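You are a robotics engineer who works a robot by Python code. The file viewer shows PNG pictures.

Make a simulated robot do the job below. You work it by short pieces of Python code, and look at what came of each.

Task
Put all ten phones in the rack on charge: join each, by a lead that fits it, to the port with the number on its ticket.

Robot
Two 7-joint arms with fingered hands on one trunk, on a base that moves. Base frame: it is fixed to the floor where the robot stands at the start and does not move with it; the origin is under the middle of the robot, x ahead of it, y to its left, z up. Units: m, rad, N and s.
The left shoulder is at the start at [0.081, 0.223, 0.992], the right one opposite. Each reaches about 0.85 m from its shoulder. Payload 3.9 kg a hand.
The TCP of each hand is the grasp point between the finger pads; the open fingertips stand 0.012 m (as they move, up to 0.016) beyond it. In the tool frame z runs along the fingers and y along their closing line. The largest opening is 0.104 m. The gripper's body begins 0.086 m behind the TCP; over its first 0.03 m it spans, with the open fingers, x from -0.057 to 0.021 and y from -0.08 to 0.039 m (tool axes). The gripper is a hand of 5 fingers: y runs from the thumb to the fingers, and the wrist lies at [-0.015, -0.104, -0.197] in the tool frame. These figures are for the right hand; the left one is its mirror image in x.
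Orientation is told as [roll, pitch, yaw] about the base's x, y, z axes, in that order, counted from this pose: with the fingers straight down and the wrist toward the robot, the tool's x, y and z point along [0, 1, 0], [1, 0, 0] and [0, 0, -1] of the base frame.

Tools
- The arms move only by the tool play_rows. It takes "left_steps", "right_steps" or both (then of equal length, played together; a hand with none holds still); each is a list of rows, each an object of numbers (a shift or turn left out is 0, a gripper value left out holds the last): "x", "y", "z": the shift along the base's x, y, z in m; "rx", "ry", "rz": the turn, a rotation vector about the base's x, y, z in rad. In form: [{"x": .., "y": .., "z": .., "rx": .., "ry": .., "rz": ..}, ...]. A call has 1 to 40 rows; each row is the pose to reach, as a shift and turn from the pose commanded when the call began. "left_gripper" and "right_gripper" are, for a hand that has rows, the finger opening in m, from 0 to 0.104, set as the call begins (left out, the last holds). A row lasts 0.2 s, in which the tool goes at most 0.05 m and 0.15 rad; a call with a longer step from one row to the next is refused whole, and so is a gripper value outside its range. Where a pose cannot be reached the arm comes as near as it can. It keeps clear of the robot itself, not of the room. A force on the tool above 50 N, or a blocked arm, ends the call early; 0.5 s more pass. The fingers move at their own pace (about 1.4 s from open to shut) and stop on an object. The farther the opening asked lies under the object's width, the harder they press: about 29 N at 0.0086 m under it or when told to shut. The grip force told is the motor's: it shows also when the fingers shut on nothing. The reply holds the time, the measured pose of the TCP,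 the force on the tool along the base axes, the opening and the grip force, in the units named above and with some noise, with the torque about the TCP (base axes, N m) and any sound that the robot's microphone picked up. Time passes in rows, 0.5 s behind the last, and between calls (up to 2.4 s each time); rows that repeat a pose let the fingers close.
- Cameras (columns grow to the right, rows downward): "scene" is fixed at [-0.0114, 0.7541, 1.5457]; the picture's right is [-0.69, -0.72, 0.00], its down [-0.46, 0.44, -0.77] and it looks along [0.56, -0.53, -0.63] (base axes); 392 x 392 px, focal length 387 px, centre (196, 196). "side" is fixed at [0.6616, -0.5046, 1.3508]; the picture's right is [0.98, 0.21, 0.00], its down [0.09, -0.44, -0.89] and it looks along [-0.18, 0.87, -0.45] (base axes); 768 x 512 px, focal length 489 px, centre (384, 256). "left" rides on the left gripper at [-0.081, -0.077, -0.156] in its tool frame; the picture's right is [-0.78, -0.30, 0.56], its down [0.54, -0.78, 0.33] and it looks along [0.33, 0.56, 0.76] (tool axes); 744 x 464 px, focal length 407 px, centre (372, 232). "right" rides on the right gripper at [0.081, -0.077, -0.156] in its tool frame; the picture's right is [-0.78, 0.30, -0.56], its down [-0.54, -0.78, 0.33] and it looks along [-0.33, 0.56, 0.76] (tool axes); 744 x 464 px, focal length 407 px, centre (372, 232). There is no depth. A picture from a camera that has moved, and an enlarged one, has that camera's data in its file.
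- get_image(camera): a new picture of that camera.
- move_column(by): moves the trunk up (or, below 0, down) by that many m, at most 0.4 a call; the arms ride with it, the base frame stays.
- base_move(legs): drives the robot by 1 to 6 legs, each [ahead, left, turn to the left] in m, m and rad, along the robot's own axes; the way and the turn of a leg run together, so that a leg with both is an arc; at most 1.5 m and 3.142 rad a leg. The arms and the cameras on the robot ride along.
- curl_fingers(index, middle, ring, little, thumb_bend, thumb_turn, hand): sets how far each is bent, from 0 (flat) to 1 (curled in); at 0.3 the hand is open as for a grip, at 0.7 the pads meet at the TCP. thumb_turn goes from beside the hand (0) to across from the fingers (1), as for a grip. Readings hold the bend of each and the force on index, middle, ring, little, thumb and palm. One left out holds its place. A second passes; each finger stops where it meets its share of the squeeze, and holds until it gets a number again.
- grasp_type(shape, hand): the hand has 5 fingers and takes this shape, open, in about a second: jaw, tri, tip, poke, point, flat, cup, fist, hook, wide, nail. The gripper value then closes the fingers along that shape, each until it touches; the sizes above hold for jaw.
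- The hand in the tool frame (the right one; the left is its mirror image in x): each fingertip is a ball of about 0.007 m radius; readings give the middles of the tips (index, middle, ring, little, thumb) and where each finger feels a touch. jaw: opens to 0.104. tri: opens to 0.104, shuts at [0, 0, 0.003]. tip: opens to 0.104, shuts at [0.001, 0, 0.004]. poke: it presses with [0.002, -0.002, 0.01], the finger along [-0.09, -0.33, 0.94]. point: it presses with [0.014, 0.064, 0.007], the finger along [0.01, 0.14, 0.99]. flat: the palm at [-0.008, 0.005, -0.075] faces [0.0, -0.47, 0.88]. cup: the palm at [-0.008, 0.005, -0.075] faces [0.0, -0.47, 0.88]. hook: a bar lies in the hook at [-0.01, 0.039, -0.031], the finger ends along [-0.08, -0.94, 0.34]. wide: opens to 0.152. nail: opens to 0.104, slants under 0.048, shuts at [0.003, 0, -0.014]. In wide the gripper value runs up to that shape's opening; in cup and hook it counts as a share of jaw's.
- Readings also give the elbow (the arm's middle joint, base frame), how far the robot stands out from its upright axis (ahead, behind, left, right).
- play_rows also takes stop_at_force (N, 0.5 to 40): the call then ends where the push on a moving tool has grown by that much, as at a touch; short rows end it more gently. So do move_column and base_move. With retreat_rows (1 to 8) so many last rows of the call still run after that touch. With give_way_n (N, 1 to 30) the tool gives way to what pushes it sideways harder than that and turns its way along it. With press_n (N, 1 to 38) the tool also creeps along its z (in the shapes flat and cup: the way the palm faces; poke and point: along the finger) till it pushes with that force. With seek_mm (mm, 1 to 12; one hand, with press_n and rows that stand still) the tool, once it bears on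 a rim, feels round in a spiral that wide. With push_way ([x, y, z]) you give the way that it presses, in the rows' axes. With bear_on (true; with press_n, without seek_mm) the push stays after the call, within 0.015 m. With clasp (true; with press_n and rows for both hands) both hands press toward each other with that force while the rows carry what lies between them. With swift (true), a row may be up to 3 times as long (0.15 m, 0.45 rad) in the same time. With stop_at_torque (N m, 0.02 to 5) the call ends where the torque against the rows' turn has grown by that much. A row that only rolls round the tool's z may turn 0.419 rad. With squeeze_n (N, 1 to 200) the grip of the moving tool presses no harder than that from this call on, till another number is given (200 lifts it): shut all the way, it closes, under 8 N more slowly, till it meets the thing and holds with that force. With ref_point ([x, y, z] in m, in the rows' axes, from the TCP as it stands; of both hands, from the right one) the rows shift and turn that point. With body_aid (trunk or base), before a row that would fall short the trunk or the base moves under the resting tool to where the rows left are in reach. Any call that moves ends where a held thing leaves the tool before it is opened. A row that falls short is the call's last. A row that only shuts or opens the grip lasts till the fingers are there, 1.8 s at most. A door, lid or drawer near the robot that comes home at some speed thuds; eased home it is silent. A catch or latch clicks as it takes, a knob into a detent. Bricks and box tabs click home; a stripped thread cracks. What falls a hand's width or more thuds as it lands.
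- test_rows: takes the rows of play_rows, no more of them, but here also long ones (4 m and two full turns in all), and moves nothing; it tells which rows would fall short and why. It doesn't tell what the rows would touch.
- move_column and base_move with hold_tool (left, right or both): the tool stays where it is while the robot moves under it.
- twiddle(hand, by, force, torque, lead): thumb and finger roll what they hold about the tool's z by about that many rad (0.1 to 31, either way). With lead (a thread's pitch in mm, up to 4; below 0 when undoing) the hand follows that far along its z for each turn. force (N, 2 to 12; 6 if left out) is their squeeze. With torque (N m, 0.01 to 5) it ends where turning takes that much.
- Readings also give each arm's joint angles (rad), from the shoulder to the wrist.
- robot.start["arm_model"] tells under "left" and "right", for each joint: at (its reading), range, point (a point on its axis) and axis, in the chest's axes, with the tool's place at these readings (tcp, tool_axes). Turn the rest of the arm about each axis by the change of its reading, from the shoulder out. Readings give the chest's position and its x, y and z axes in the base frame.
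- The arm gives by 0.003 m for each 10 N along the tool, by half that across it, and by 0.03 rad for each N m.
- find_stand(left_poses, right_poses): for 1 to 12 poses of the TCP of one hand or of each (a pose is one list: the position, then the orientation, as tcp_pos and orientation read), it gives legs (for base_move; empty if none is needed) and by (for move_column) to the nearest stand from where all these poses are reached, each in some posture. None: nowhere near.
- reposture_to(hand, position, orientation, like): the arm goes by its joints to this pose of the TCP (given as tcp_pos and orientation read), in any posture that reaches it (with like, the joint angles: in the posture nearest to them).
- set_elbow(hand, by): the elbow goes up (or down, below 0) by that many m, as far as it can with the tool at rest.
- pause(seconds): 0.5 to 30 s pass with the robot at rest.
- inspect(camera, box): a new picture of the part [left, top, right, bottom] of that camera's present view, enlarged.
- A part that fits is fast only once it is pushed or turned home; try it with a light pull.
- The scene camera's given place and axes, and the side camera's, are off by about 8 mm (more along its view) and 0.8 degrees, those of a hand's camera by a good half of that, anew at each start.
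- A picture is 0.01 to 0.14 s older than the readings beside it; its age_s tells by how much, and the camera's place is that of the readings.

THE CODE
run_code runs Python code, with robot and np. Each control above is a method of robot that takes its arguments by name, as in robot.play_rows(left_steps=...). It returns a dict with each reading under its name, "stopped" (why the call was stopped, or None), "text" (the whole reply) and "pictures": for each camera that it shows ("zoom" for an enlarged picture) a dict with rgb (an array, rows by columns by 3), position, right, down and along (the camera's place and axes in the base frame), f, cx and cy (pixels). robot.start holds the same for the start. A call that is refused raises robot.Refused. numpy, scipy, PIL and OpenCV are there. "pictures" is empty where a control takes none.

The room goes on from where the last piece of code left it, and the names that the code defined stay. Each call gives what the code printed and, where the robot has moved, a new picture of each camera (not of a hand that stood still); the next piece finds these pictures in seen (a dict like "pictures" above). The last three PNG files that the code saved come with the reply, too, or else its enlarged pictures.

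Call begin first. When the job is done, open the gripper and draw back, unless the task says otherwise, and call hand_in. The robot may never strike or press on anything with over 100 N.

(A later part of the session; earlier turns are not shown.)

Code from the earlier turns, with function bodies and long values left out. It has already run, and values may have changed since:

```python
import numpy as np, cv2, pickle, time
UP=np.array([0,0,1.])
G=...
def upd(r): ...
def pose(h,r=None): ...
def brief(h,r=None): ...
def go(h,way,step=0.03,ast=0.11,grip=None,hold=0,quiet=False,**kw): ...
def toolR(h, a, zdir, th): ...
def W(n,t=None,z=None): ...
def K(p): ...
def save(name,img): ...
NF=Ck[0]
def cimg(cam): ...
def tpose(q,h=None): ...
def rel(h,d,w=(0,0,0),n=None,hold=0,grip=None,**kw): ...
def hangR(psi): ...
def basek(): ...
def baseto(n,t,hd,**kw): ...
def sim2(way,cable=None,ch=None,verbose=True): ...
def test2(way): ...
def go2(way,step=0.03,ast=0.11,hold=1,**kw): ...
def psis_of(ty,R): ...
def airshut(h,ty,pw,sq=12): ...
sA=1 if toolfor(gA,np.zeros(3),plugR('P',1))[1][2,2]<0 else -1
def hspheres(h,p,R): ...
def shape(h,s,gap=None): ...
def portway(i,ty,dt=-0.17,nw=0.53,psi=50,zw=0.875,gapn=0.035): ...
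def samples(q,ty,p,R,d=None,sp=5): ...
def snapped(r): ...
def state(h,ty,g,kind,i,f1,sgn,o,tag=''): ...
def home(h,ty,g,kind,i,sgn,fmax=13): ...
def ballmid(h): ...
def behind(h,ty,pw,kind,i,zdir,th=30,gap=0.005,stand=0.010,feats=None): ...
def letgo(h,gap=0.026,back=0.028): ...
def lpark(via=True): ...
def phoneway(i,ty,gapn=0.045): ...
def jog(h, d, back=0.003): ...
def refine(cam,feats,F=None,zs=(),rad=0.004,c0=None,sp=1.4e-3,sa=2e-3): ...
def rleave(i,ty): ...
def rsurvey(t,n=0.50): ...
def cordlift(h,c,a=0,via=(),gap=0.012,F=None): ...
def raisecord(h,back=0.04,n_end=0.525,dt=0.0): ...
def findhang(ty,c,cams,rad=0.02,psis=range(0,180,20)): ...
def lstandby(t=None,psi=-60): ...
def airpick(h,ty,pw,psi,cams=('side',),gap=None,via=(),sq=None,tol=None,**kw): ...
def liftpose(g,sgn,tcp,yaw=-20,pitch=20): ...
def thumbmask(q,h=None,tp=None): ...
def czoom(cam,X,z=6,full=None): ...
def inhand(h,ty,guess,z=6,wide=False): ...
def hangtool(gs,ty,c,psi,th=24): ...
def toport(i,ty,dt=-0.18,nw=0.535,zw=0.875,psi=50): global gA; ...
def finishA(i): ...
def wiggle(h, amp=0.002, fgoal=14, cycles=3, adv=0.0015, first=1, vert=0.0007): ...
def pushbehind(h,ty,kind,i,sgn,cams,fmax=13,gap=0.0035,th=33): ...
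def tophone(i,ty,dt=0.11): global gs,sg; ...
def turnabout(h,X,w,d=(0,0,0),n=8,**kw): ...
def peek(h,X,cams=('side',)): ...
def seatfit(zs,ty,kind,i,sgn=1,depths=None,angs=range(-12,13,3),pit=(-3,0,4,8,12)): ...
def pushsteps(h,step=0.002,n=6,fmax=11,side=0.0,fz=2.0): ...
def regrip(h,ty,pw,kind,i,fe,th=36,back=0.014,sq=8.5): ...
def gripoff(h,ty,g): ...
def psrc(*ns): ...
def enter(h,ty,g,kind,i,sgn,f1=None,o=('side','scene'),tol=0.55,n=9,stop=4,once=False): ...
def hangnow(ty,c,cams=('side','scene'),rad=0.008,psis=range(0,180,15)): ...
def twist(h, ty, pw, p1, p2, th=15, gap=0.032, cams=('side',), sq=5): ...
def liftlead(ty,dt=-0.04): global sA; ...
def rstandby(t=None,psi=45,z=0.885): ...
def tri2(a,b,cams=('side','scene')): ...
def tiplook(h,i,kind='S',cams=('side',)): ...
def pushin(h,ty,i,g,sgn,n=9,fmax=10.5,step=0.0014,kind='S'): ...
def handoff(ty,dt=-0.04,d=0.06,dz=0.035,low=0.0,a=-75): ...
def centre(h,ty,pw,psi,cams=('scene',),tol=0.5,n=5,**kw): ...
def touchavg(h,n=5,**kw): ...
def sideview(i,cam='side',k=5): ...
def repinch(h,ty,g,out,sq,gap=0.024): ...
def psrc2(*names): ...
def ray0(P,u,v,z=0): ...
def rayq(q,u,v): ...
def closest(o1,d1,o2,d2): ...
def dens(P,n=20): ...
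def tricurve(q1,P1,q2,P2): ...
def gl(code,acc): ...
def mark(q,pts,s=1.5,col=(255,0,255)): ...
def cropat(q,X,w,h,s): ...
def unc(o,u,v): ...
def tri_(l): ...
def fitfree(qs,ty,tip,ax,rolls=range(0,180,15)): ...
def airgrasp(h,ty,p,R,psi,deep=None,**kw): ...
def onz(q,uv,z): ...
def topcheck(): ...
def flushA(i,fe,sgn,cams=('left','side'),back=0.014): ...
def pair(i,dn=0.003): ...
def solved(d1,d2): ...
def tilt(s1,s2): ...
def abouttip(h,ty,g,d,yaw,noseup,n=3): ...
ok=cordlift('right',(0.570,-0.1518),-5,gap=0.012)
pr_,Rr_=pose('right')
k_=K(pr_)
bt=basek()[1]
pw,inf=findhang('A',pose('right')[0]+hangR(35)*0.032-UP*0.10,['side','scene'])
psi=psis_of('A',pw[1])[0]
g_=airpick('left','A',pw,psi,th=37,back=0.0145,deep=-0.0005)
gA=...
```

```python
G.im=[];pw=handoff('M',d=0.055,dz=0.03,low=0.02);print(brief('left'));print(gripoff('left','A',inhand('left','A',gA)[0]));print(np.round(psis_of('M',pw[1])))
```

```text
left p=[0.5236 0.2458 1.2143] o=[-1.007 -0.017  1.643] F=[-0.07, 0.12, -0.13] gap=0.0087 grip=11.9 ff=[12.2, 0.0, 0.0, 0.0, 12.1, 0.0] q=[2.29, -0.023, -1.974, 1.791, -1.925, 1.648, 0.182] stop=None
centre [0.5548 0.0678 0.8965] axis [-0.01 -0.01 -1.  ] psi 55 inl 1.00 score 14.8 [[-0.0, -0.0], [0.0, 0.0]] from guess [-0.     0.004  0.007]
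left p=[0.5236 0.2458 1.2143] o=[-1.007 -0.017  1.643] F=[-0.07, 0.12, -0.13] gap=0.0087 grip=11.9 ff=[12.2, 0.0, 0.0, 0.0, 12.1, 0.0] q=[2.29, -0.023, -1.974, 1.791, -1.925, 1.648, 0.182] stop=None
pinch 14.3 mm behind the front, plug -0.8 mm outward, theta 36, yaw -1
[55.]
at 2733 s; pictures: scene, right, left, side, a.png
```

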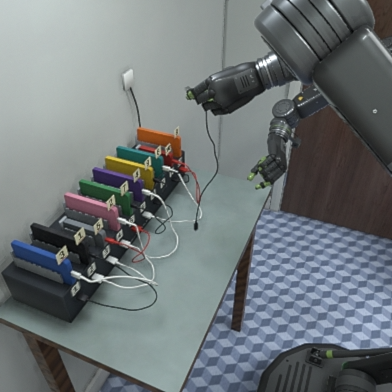

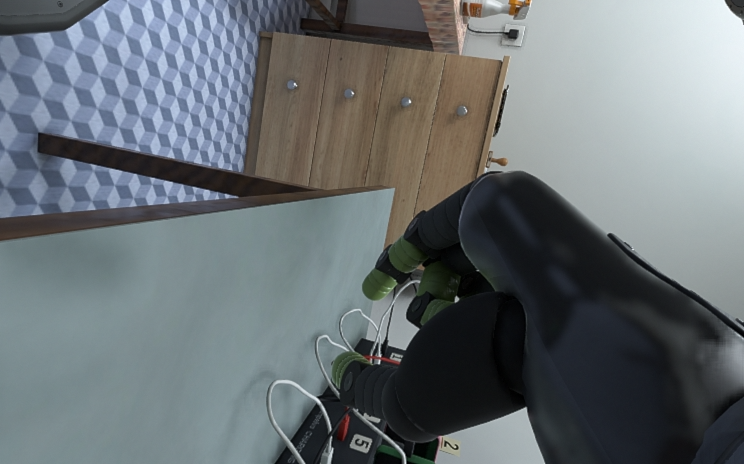

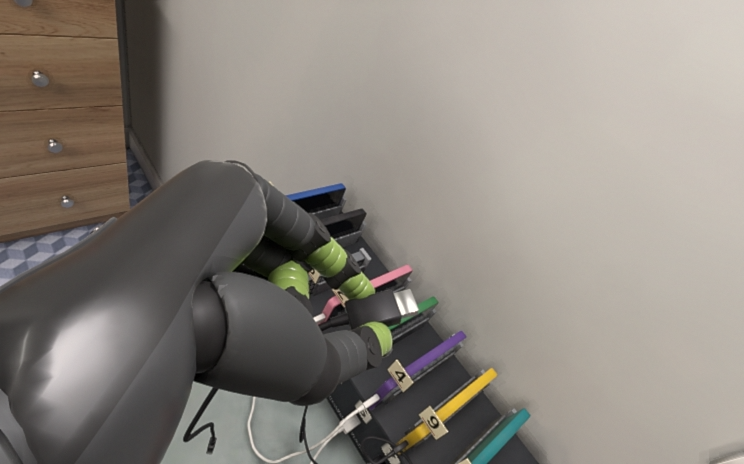

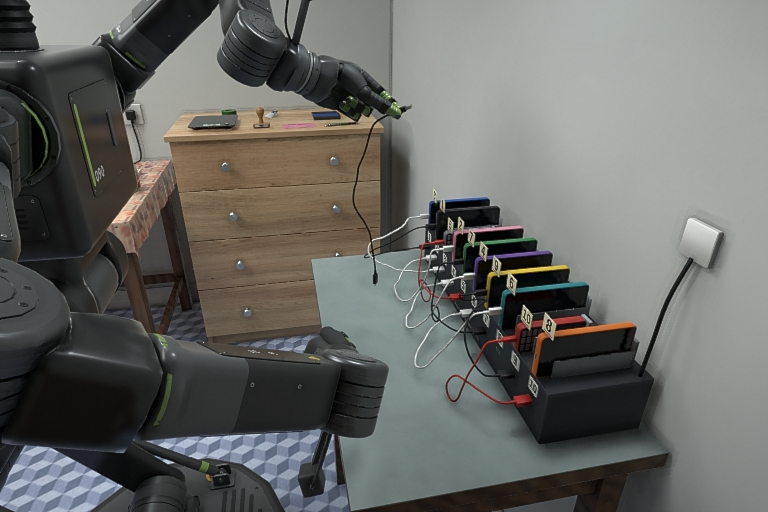

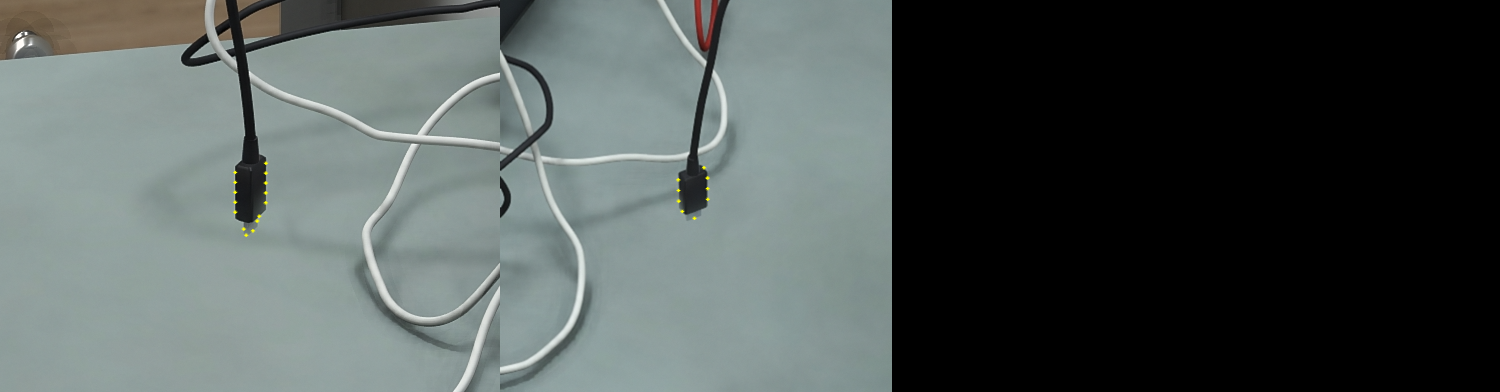

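```python
psi=psis_of('M',pw[1])[0];G.im=[];G.c1=np.zeros(6)
g_=airpick('right','M',pw,psi,cams=('scene',),th=32,back=0.0142,tol=0.7,deep=-0.001,sq=6)
if g_ is not None:gs=g_;print(gripoff('right','M',gs));pw=G.airpw;pt,Rt=tpose(cimg('right'));pw=(pt+Rt@gs[0],Rt@gs[1]);save('b.png',topcheck())
```

```text
centre [0.5558 0.0665 0.8964] axis [-0.01 -0.   -1.  ] psi 54 inl 0.81 md 0.0 D [-0.5  0.2 -0.5] to go [38.3  0.4  0.2] turn 1.6
  centre [0.5567 0.0668 0.896 ] axis [-0. -0. -1.] psi 54 inl 0.90 md -0.5 D [-0.7  0.1 -0.5] to go [13.8 -0.4 -0.4] turn 0.4
  centre [0.5574 0.0672 0.8966] axis [-0.01 -0.01 -1.  ] psi 54 inl 0.87 md -0.5 D [-1.1 -0.  -0.5] to go [-0.6 -0.1  0.5] turn 0.5
gap 0.0 [6.7, 6.7] [[0.001, 0.0005, 0.0038], None, None, None, [-0.0001, -0.0076, 0.0043]]
gap 0.0 [8.3, 0.0, 0.0, 0.1, 8.3, 0.0] [[0.0014, 0.0036, 0.0047], [0.0001, -0.0129, 0.0033]] [[0.0011, -0.0016, 0.0036], None, None, None, [0.0008, -0.0084, 0.0036]]
c(tool) [ 3.7 -4.3  6.8] axis [ 0.807 -0.087  0.584] y [-0.58   0.07   0.811] inl 0.86
pinch 14.9 mm behind the front, plug 0.6 mm outward, theta 36, yaw -5
[[ 0.0014  0.0036  0.0047]
 [ 0.0001 -0.0129  0.0033]]
at 2742 s; pictures: scene, right, side, a.png, b.png
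```

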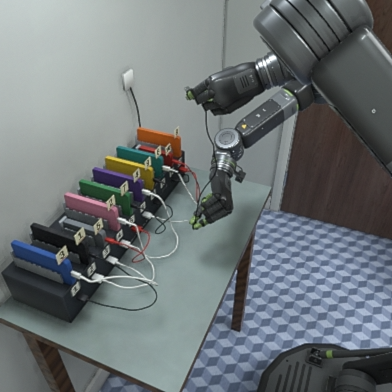

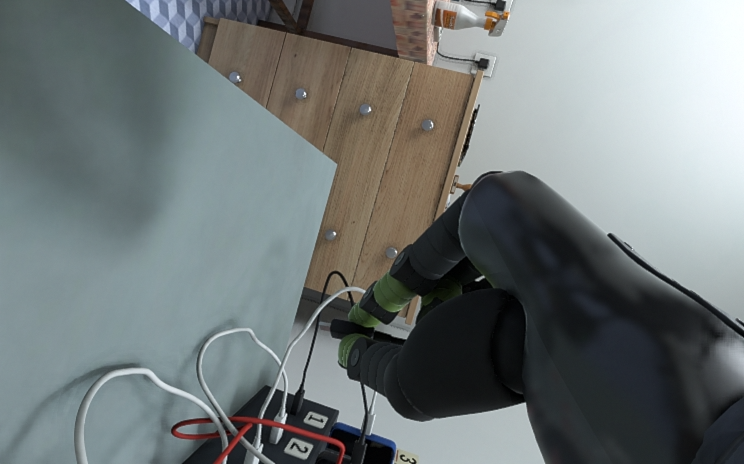

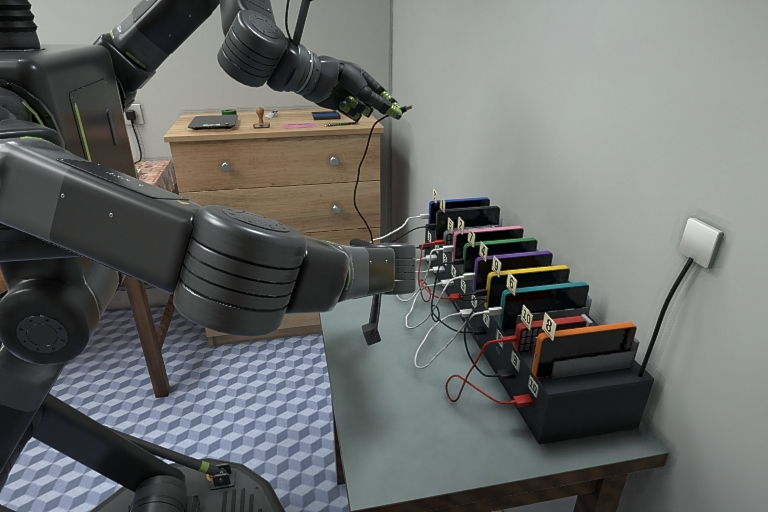

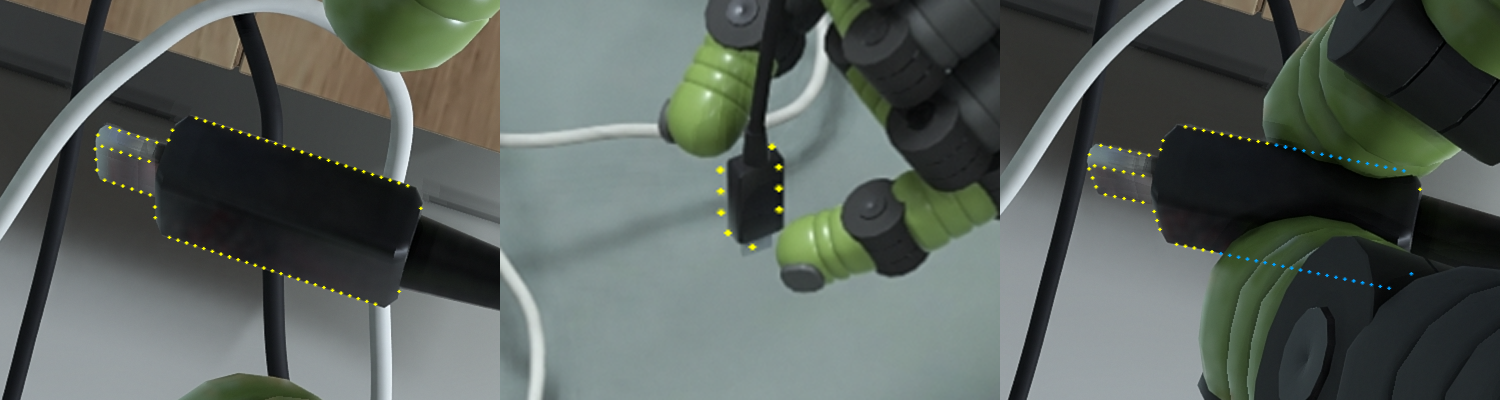

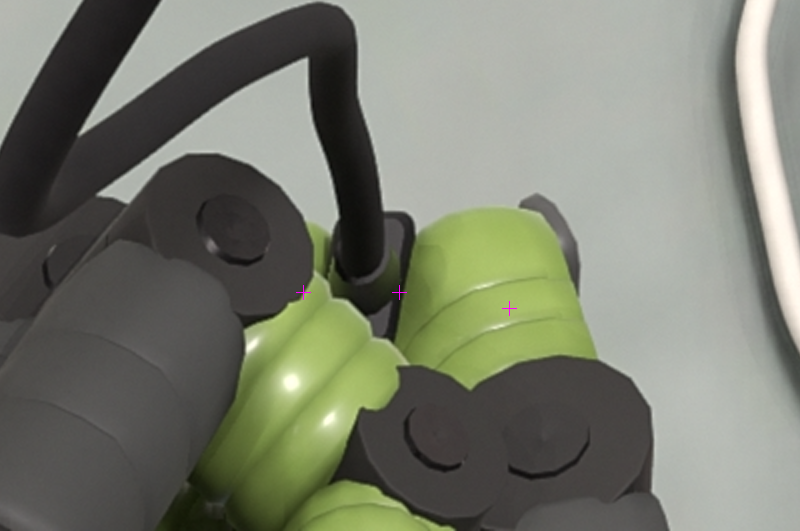

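```python
bt=basek()[1];rel('right',[0,0,0],n=1,squeeze_n=5)
way=[(liftpose(gA,sA,W(0.57,bt,1.16)),hangtool(gs,'M',W(0.535,bt-0.03,0.89),50,th=28))]
o=sim2(way,(gA,gs,'A','M'));r=go2(way,step=0.015,ast=0.06)
baseto(0.075,-0.235,0);print(brief('left'));print(brief('right'))
_=psrc2('portway');way,Lin=portway(8,'M',dt=-0.18,zw=0.875,nw=0.535,psi=50)
for w_ in way:print([None if x is None else np.round(K(x[0]),3) for x in w_])
qa=czoom('side',W(0.66,-0.11,0.86),z=4);qb=czoom('scene',W(0.66,-0.11,0.86),z=5)
save('a.png',cv2.resize(qa['rgb'],None,fx=1.5,fy=1.5,interpolation=cv2.INTER_CUBIC));save('b.png',cv2.resize(qb['rgb'],None,fx=2,fy=2,interpolation=cv2.INTER_CUBIC))
```

```text
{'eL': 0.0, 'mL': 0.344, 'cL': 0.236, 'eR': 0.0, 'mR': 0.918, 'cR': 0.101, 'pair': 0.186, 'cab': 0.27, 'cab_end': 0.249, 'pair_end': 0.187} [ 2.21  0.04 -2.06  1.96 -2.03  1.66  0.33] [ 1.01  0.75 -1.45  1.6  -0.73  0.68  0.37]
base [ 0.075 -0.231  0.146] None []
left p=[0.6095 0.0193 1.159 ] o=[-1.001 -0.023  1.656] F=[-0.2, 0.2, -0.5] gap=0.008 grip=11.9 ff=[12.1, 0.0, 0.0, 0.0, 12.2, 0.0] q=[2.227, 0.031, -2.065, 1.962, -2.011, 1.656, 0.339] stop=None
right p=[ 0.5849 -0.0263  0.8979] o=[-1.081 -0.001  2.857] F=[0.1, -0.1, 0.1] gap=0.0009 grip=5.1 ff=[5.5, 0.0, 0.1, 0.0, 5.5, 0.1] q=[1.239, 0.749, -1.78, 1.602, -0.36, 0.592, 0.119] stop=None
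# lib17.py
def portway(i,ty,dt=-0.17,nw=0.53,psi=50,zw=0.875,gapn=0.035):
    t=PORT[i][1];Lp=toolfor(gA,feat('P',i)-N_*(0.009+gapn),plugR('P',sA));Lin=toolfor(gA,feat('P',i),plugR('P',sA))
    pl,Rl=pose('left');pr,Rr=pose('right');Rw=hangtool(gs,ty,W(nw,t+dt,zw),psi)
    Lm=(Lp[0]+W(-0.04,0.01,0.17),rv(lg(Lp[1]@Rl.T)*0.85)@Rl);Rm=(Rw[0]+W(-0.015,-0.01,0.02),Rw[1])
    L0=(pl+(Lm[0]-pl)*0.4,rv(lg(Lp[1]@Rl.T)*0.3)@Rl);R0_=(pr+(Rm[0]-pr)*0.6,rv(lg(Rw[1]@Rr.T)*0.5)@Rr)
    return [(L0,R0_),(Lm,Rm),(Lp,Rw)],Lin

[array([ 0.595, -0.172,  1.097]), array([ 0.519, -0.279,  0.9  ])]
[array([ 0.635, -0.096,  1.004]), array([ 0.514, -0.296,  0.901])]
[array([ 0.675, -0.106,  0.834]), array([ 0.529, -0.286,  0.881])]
at 2747 s; pictures: scene, right, left, side, a.png, b.png
```

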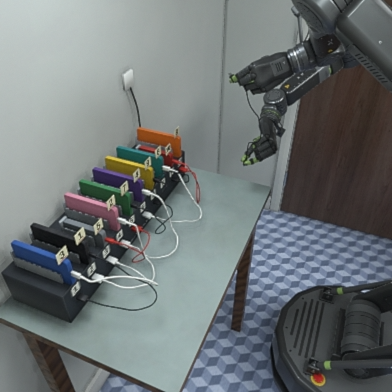

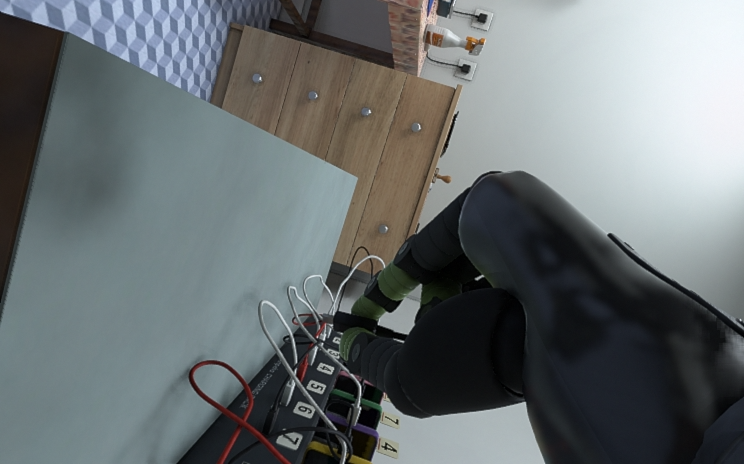

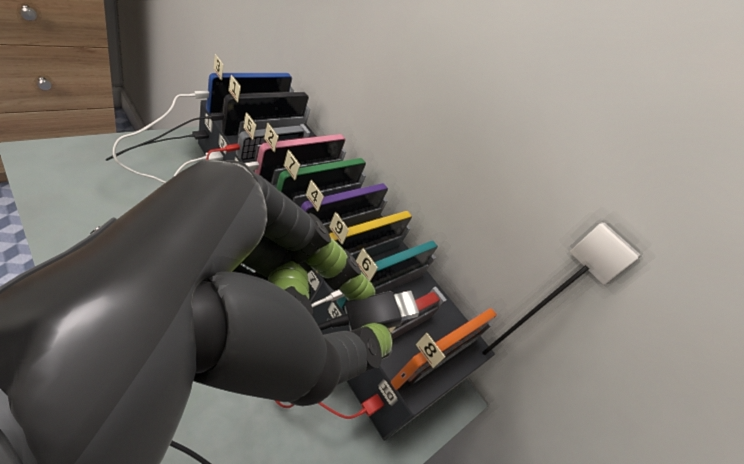

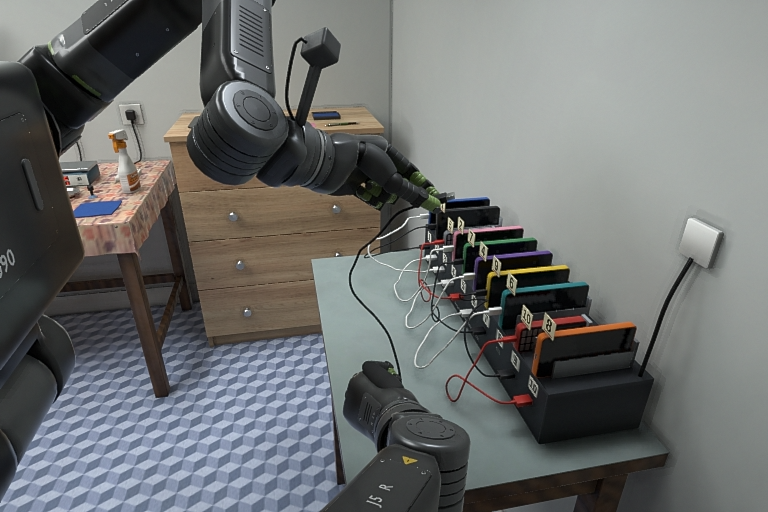

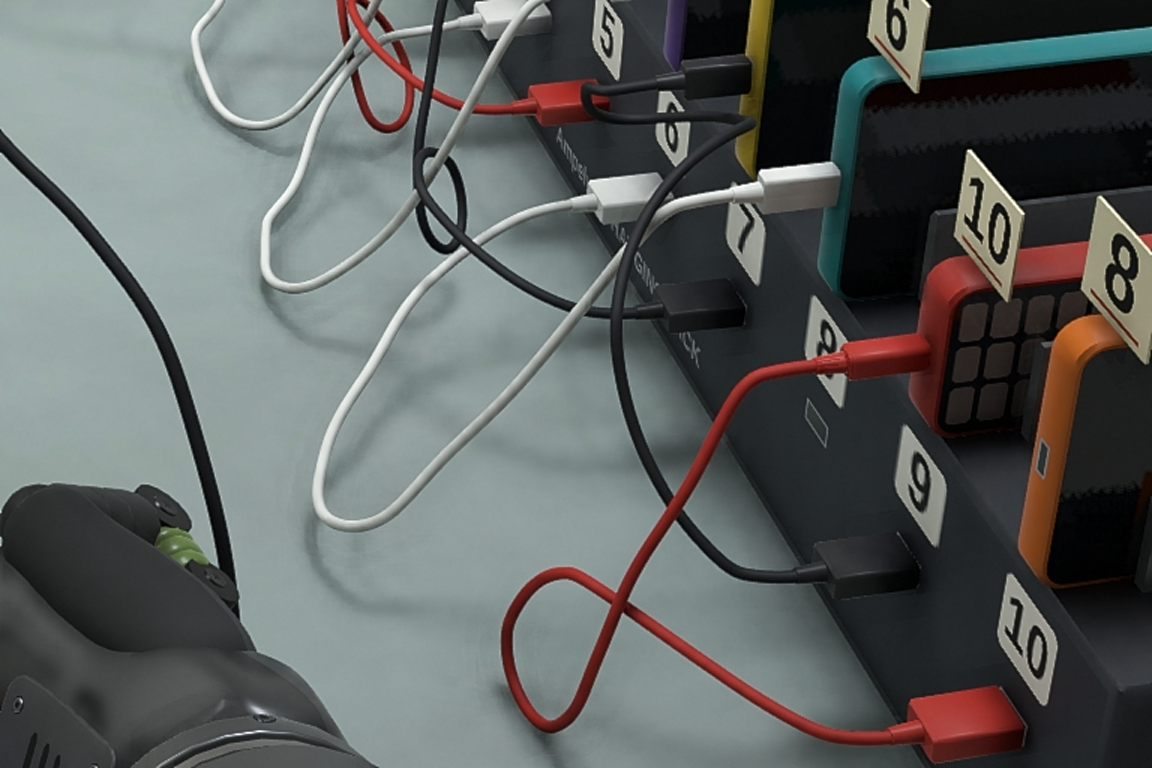

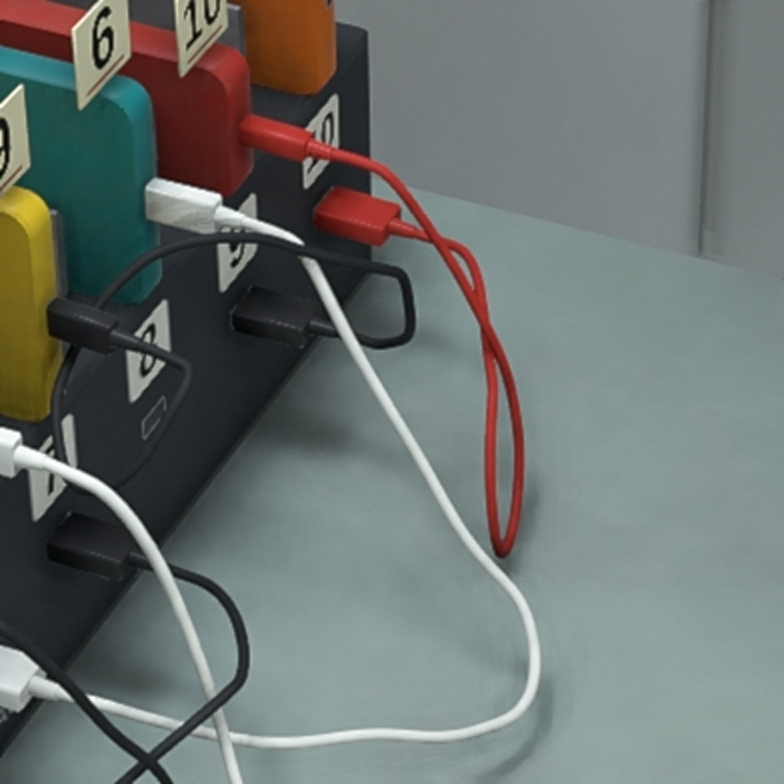

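```python
print('white');o=tricurve(qa,np.array([(700,200),(640,240),(560,340),(480,430),(400,505),(350,524)])/1.5,qb,np.array([(225,215),(260,228),(305,260),(370,380),(440,500),(500,580),(530,630),(532,690),(500,725)])/2)
print('black');o=tricurve(qa,np.array([(745,128),(700,155),(660,200),(630,255),(618,320),(630,420),(680,520),(740,572)])/1.5,qb,np.array([(100,300),(160,255),(240,238),(320,252),(395,272),(410,310),(400,342),(340,333)])/2)
print('red a');o=tricurve(qa,np.array([(800,368),(740,390),(680,500),(620,610),(570,710)])/1.5,qb,np.array([(340,156),(385,172),(440,250),(490,330),(517,420),(515,520),(502,550)])/2)
print('red b');o=tricurve(qa,np.array([(520,690),(508,630),(560,572),(620,605),(700,670)])/1.5,qb,np.array([(502,550),(490,480),(490,380),(480,290),(460,248),(410,230)])/2)
```

```text
white
[467. 133.] [([0.6935, -0.1032, 0.9108], np.float64(0.1))]
[427. 160.] [([0.6779, -0.1018, 0.899], np.float64(0.1))]
[373. 227.] [([0.6581, -0.099, 0.8665], np.float64(0.6))]
[320. 287.] [([0.638, -0.0963, 0.837], np.float64(0.4))]
[267. 337.] [([0.6164, -0.094, 0.8121], np.float64(0.1))]
[233. 349.] [([0.6047, -0.0849, 0.7999], np.float64(0.1)), ([0.6085, -0.0679, 0.7848], np.float64(2.9))]
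black
[497.  85.] [([0.7188, -0.0722, 0.9116], np.float64(0.1))]
[467. 103.] [([0.6983, -0.0898, 0.9163], np.float64(0.3))]
[440. 133.] [([0.6828, -0.1009, 0.9106], np.float64(0.2))]
[420. 170.] [([0.6712, -0.112, 0.902], np.float64(0.5))]
[412. 213.] [([0.6639, -0.1247, 0.8906], np.float64(0.1)), ([0.6708, -0.1086, 0.8784], np.float64(0.2))]
[420. 280.] [([0.6661, -0.1336, 0.8642], np.float64(0.0)), ([0.6672, -0.1309, 0.8619], np.float64(0.3))]
[453. 347.] [([0.6753, -0.1522, 0.8443], np.float64(0.9))]
[493. 381.] [([0.6832, -0.1738, 0.8432], np.float64(0.2)), ([0.6881, -0.1638, 0.834], np.float64(0.0))]
red a
[533. 245.] [([0.698, -0.1634, 0.8982], np.float64(0.1))]
[493. 260.] [([0.6823, -0.1632, 0.8934], np.float64(0.1))]
[453. 333.] [([0.6666, -0.1684, 0.8647], np.float64(0.6))]
[413. 407.] [([0.6521, -0.1715, 0.834], np.float64(0.4))]
[380. 473.] [([0.6432, -0.1653, 0.7959], np.float64(0.3))]
red b
[347. 460.] [([0.6378, -0.1422, 0.7831], np.float64(0.1))]
[339. 420.] [([0.6359, -0.1345, 0.798], np.float64(0.1))]
[373. 381.] [([0.6443, -0.1475, 0.8278], np.float64(0.1))]
[413. 403.] [([0.6535, -0.168, 0.8324], np.float64(0.3))]
[467. 447.] [([0.666, -0.1931, 0.8305], np.float64(0.4))]
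at 2747 s; pictures: none, as the robot has not moved
```

```python
Lp,Rw=way[2];Lm,Rm=way[1]
Rw2=(Rw[0]+W(-0.005,-0.025,0),Rw[1]);Rm2=(Rm[0]+W(0,-0.02,0),Rm[1])
wayA=[way[0],((W(0.59,-0.115,1.0),Lm[1]),Rm2),((W(0.585,-0.119,0.85),Lp[1]),Rw2)]
wayB=[((W(0.625,-0.119,0.840),Lp[1]),Rw2),((W(0.672,-0.116,0.836),Lp[1]),Rw),(Lp,Rw)]
o=sim2(wayA+wayB+[(Lin,None)],(gA,gs,'A','M'));t_=test2(wayA+wayB+[(Lin,None)]);print(t_[:40])
if 'every row' in t_ and o['pair']>0.015 and o['cab']<0.29:
    r=go2(wayA,step=0.025,ast=0.09);print(brief('left'));print(brief('right'))
```

```text
{'eL': 0.0, 'mL': 0.333, 'cL': 0.006, 'eR': 0.0, 'mR': 0.869, 'cR': 0.092, 'pair': 0.026, 'cab': 0.258, 'cab_end': 0.258, 'pair_end': 0.061} [ 1.32 -0.02 -2.07  0.81 -2.32  1.39 -0.14] [ 0.7   0.74 -1.05  1.55 -0.92  0.86  0.34]
every row is in reach
left fingertips at
left p=[0.5848 0.1215 0.849 ] o=[-0.659 -0.023  1.986] F=[0.6, 0.3, 0.0] gap=0.0074 grip=11.7 ff=[12.4, 0.0, 0.0, 0.0, 12.4, 0.0] q=[1.475, 0.098, -2.199, 1.517, -2.231, 1.663, 0.314] stop=None
right p=[ 0.6054 -0.0789  0.8802] o=[-1.153  0.     2.848] F=[1.3, 0.1, 0.6] gap=0.0 grip=5.6 ff=[5.4, 0.1, 0.0, 0.0, 5.3, 0.0] q=[1.112, 0.866, -1.688, 1.559, -0.309, 0.719, -0.075] stop=None
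at 2752 s; pictures: scene, right, left, side
```

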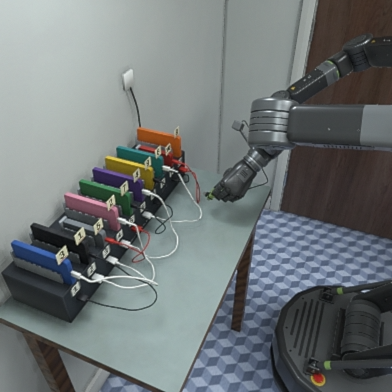

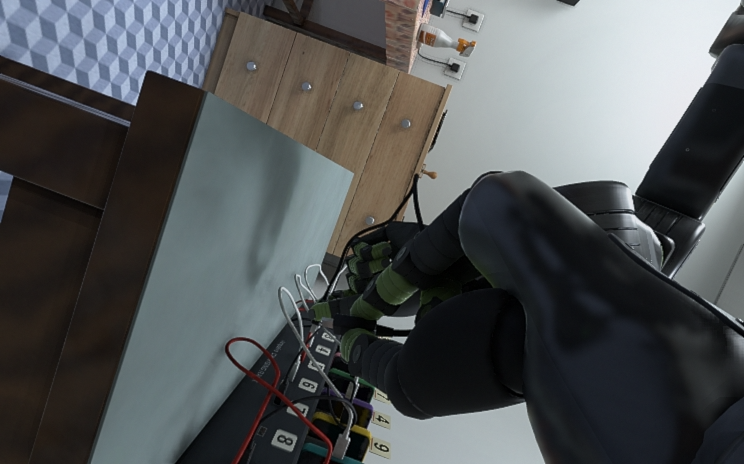

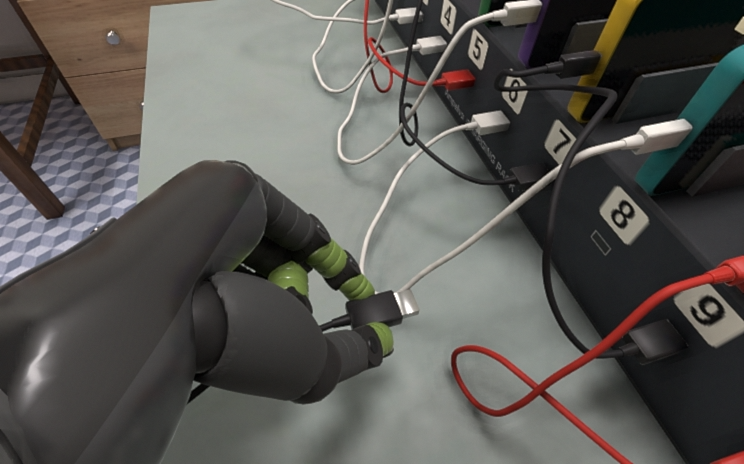

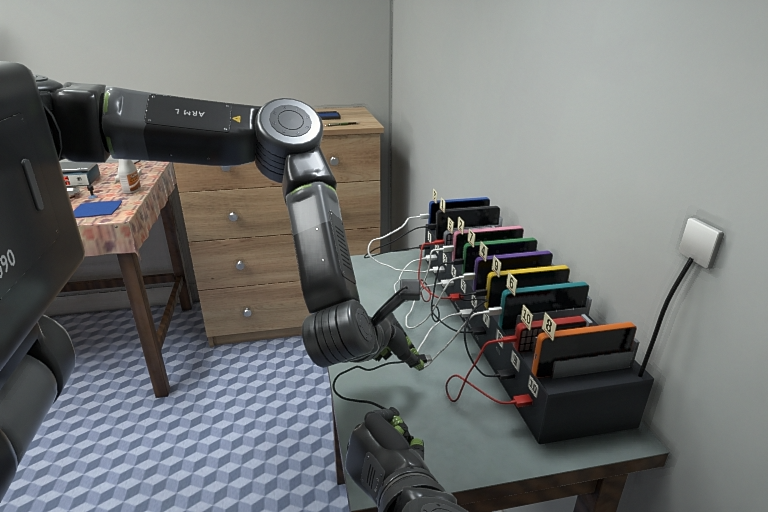

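```python
r=go2(wayB,step=0.008,ast=0.05,stop_at_force=3);print(brief('left'));print(brief('right'),K(pose('left')[0]))
G.clip=NF;G.c1=np.zeros(6);G.only=-0.004;gA=inhand('left','A',gA)[0];print(gripoff('left','A',gA))
```

```text
left p=[0.6622 0.1682 0.8351] o=[-0.652 -0.026  1.994] F=[0.3, -0.4, 0.0] gap=0.0078 grip=11.9 ff=[12.9, 0.0, 0.0, 0.0, 12.9, 0.0] q=[1.403, 0.047, -2.154, 1.11, -2.264, 1.491, 0.042] stop=None
right p=[ 0.5968 -0.0525  0.8803] o=[-1.153  0.     2.848] F=[-0.3, -0.2, 0.4] gap=0.0 grip=5.0 ff=[5.4, 0.0, 0.0, 0.0, 5.3, 0.1] q=[1.122, 0.813, -1.693, 1.566, -0.321, 0.667, -0.042] stop=None [ 0.6749 -0.1066  0.8351]
pinch 14.5 mm behind the front, plug -0.2 mm outward, theta 38, yaw -1
at 2756 s; pictures: scene, right, left, side, 5651_zoom.png
```

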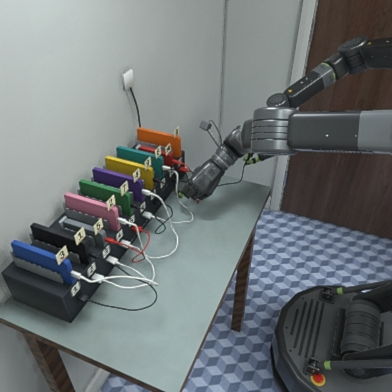

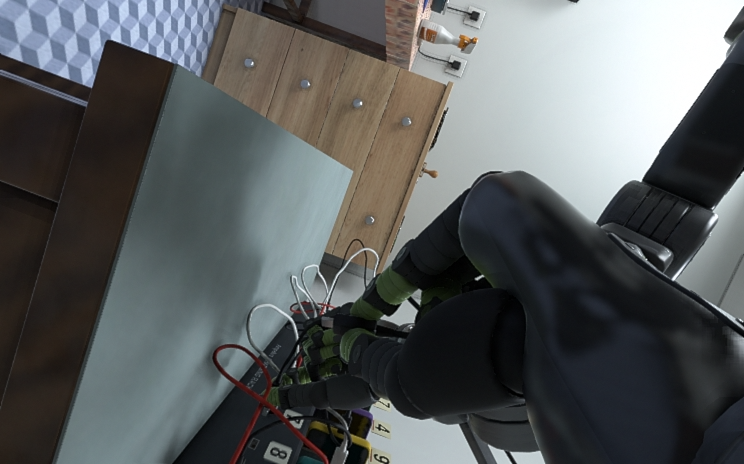

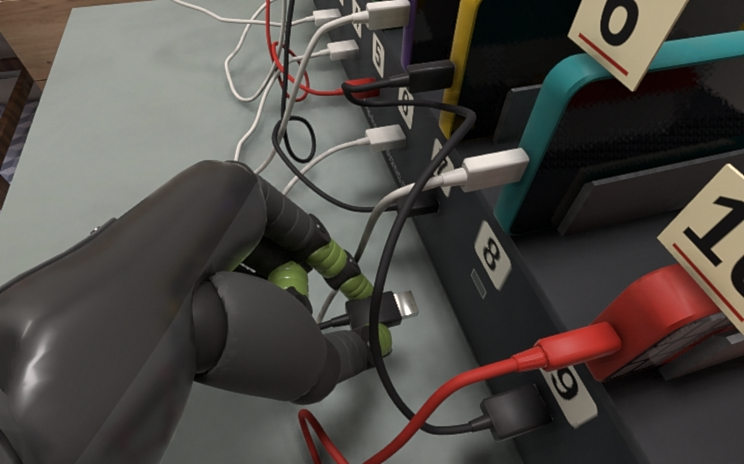

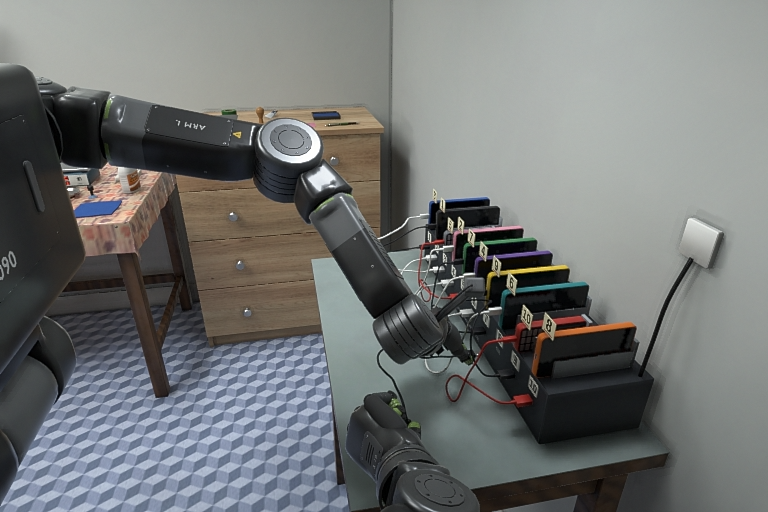

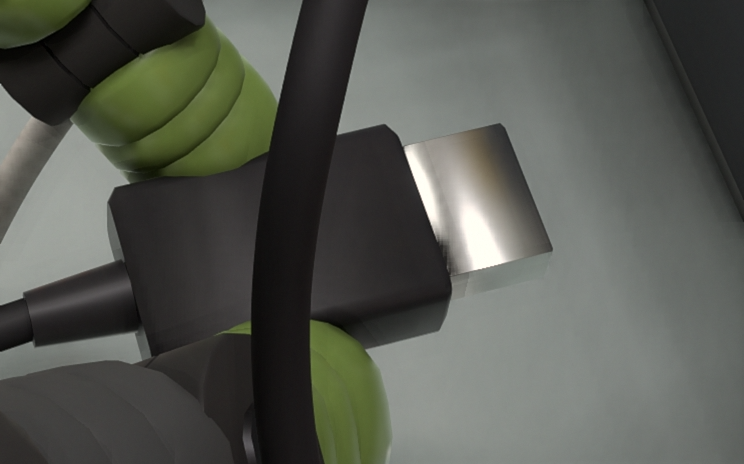

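```python
gA,ok=enter('left','A',gA,'P',8,sA,f1=[('P',8),('S',10)],o=('side','scene'),tol=0.75,n=2);print(ok,G.ent)
```

```text
0 [-60.5  -1.7   3.9] tip [-34.9  -1.4   0.5] rpy [0.9 0.9 0.3] F [ 0.  -0.  -0.2] ff 12.9 inl 0.81 ref 0 sl -0.0 lat 0.8 sc [4.6 6.1]
1 [-31.    0.8   3.2] tip [-5.7 -0.9 -1.4] rpy [-0.2 -0.1 -0.3] F [-0.4 -0.3  0.3] ff 13.0 inl 0.78 ref 0 sl -0.2 lat 0.9 sc [5.  5.4]
False (array([-5.7098, -0.9216, -1.4184]), array([-0.2436, -0.1429, -0.3091]), array([-0.402, -0.328,  0.28 ]))
at 2760 s; pictures: scene, left, side, a.png
```

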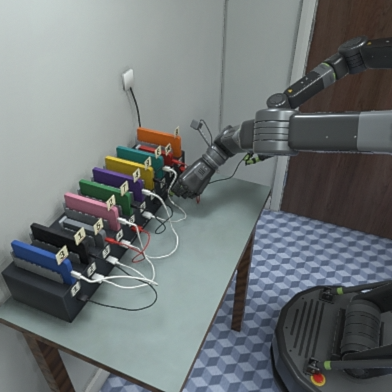

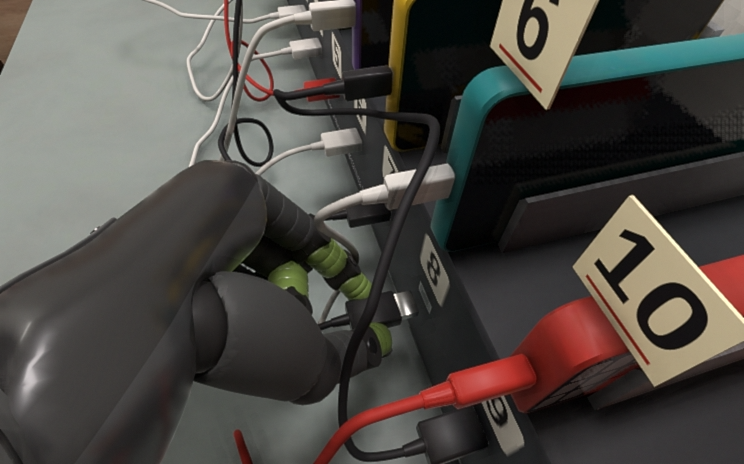

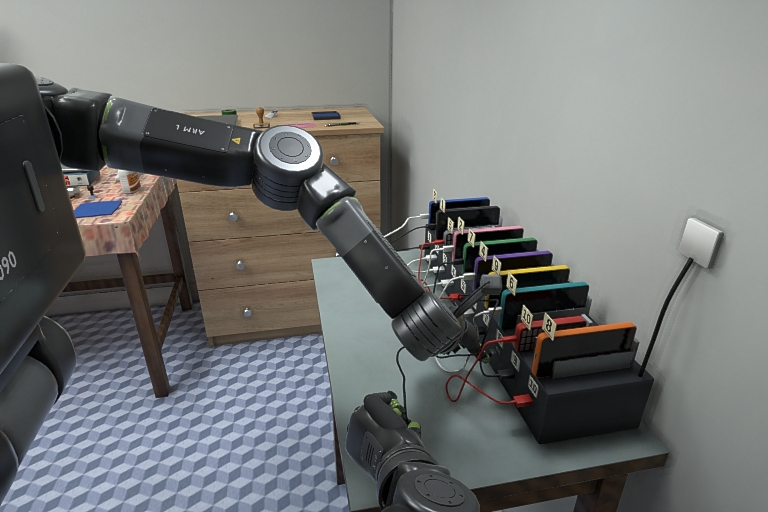

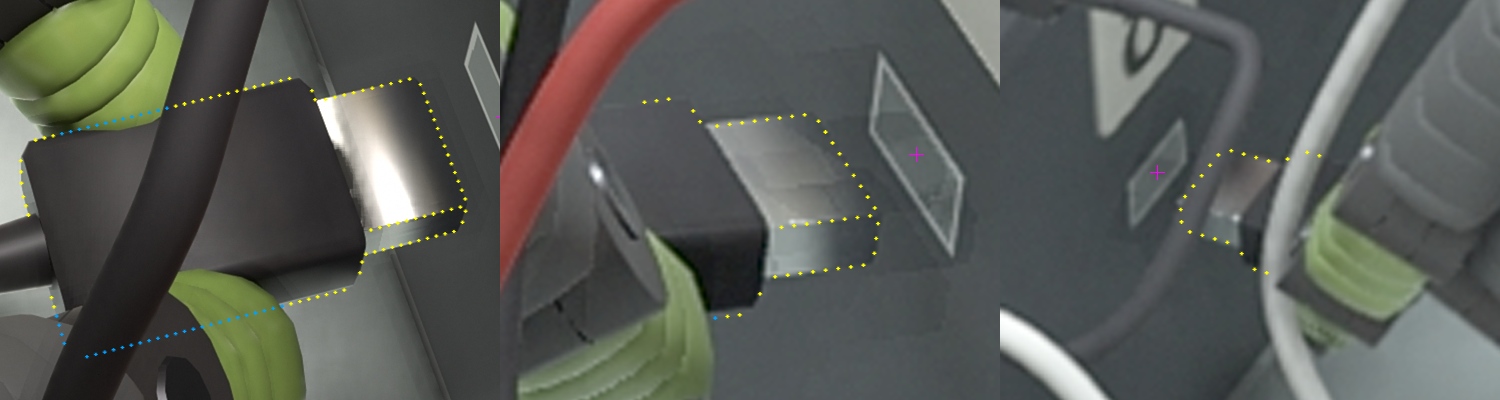

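```python
_=psrc2('two','refine')
pw,g_,e,w,F,inf=state('left','A',gA,'P',8,[('P',8)],sA,('side','scene'),'x')
```

```text
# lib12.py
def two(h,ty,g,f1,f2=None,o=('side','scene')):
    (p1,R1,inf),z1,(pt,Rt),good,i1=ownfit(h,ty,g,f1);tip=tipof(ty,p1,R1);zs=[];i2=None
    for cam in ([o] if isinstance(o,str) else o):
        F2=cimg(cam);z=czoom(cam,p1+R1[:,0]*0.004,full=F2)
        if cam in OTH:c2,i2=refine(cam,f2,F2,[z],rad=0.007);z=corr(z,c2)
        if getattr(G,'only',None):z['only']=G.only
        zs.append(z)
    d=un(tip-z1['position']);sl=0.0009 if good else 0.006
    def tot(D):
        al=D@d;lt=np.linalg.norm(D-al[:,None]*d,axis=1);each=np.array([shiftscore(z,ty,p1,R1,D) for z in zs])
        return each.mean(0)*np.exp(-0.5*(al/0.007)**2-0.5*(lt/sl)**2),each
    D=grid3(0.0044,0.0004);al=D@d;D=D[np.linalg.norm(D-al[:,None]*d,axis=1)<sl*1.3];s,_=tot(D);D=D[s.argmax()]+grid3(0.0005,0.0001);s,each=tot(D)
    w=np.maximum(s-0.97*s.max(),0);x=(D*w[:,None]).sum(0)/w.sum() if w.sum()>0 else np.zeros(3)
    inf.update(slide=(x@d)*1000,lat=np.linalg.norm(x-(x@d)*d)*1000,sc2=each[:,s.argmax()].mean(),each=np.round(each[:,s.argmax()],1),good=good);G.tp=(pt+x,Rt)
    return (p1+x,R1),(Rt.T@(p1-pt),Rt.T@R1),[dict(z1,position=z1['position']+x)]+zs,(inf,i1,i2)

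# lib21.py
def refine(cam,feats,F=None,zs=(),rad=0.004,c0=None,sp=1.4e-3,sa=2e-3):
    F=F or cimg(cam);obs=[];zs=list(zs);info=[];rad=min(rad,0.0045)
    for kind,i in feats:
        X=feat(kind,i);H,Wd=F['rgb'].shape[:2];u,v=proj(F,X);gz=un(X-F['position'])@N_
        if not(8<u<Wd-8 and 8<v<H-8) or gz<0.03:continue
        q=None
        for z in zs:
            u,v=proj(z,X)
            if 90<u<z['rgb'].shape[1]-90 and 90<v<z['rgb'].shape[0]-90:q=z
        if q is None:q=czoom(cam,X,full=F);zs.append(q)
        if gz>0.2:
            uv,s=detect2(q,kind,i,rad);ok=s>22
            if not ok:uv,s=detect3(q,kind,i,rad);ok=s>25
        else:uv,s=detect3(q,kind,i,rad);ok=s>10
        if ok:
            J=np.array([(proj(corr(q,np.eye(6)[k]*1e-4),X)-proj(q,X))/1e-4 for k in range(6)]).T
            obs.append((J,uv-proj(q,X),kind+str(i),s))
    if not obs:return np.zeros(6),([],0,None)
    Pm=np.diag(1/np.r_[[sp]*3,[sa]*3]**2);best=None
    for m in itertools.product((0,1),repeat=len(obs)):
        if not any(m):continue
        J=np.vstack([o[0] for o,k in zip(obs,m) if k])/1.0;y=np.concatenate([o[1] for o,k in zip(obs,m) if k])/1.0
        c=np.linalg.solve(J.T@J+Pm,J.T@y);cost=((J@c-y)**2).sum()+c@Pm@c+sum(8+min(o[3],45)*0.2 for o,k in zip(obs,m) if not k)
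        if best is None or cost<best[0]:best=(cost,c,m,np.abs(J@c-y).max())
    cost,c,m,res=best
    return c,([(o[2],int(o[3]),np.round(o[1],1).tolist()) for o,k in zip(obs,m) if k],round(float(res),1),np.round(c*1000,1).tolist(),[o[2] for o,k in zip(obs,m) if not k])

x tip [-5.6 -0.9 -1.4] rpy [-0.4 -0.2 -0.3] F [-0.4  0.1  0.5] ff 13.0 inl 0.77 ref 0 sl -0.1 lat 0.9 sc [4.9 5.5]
at 2761 s; pictures: scene, side, 5674_zoom.png, 5676_zoom.png, 5678_zoom.png
```

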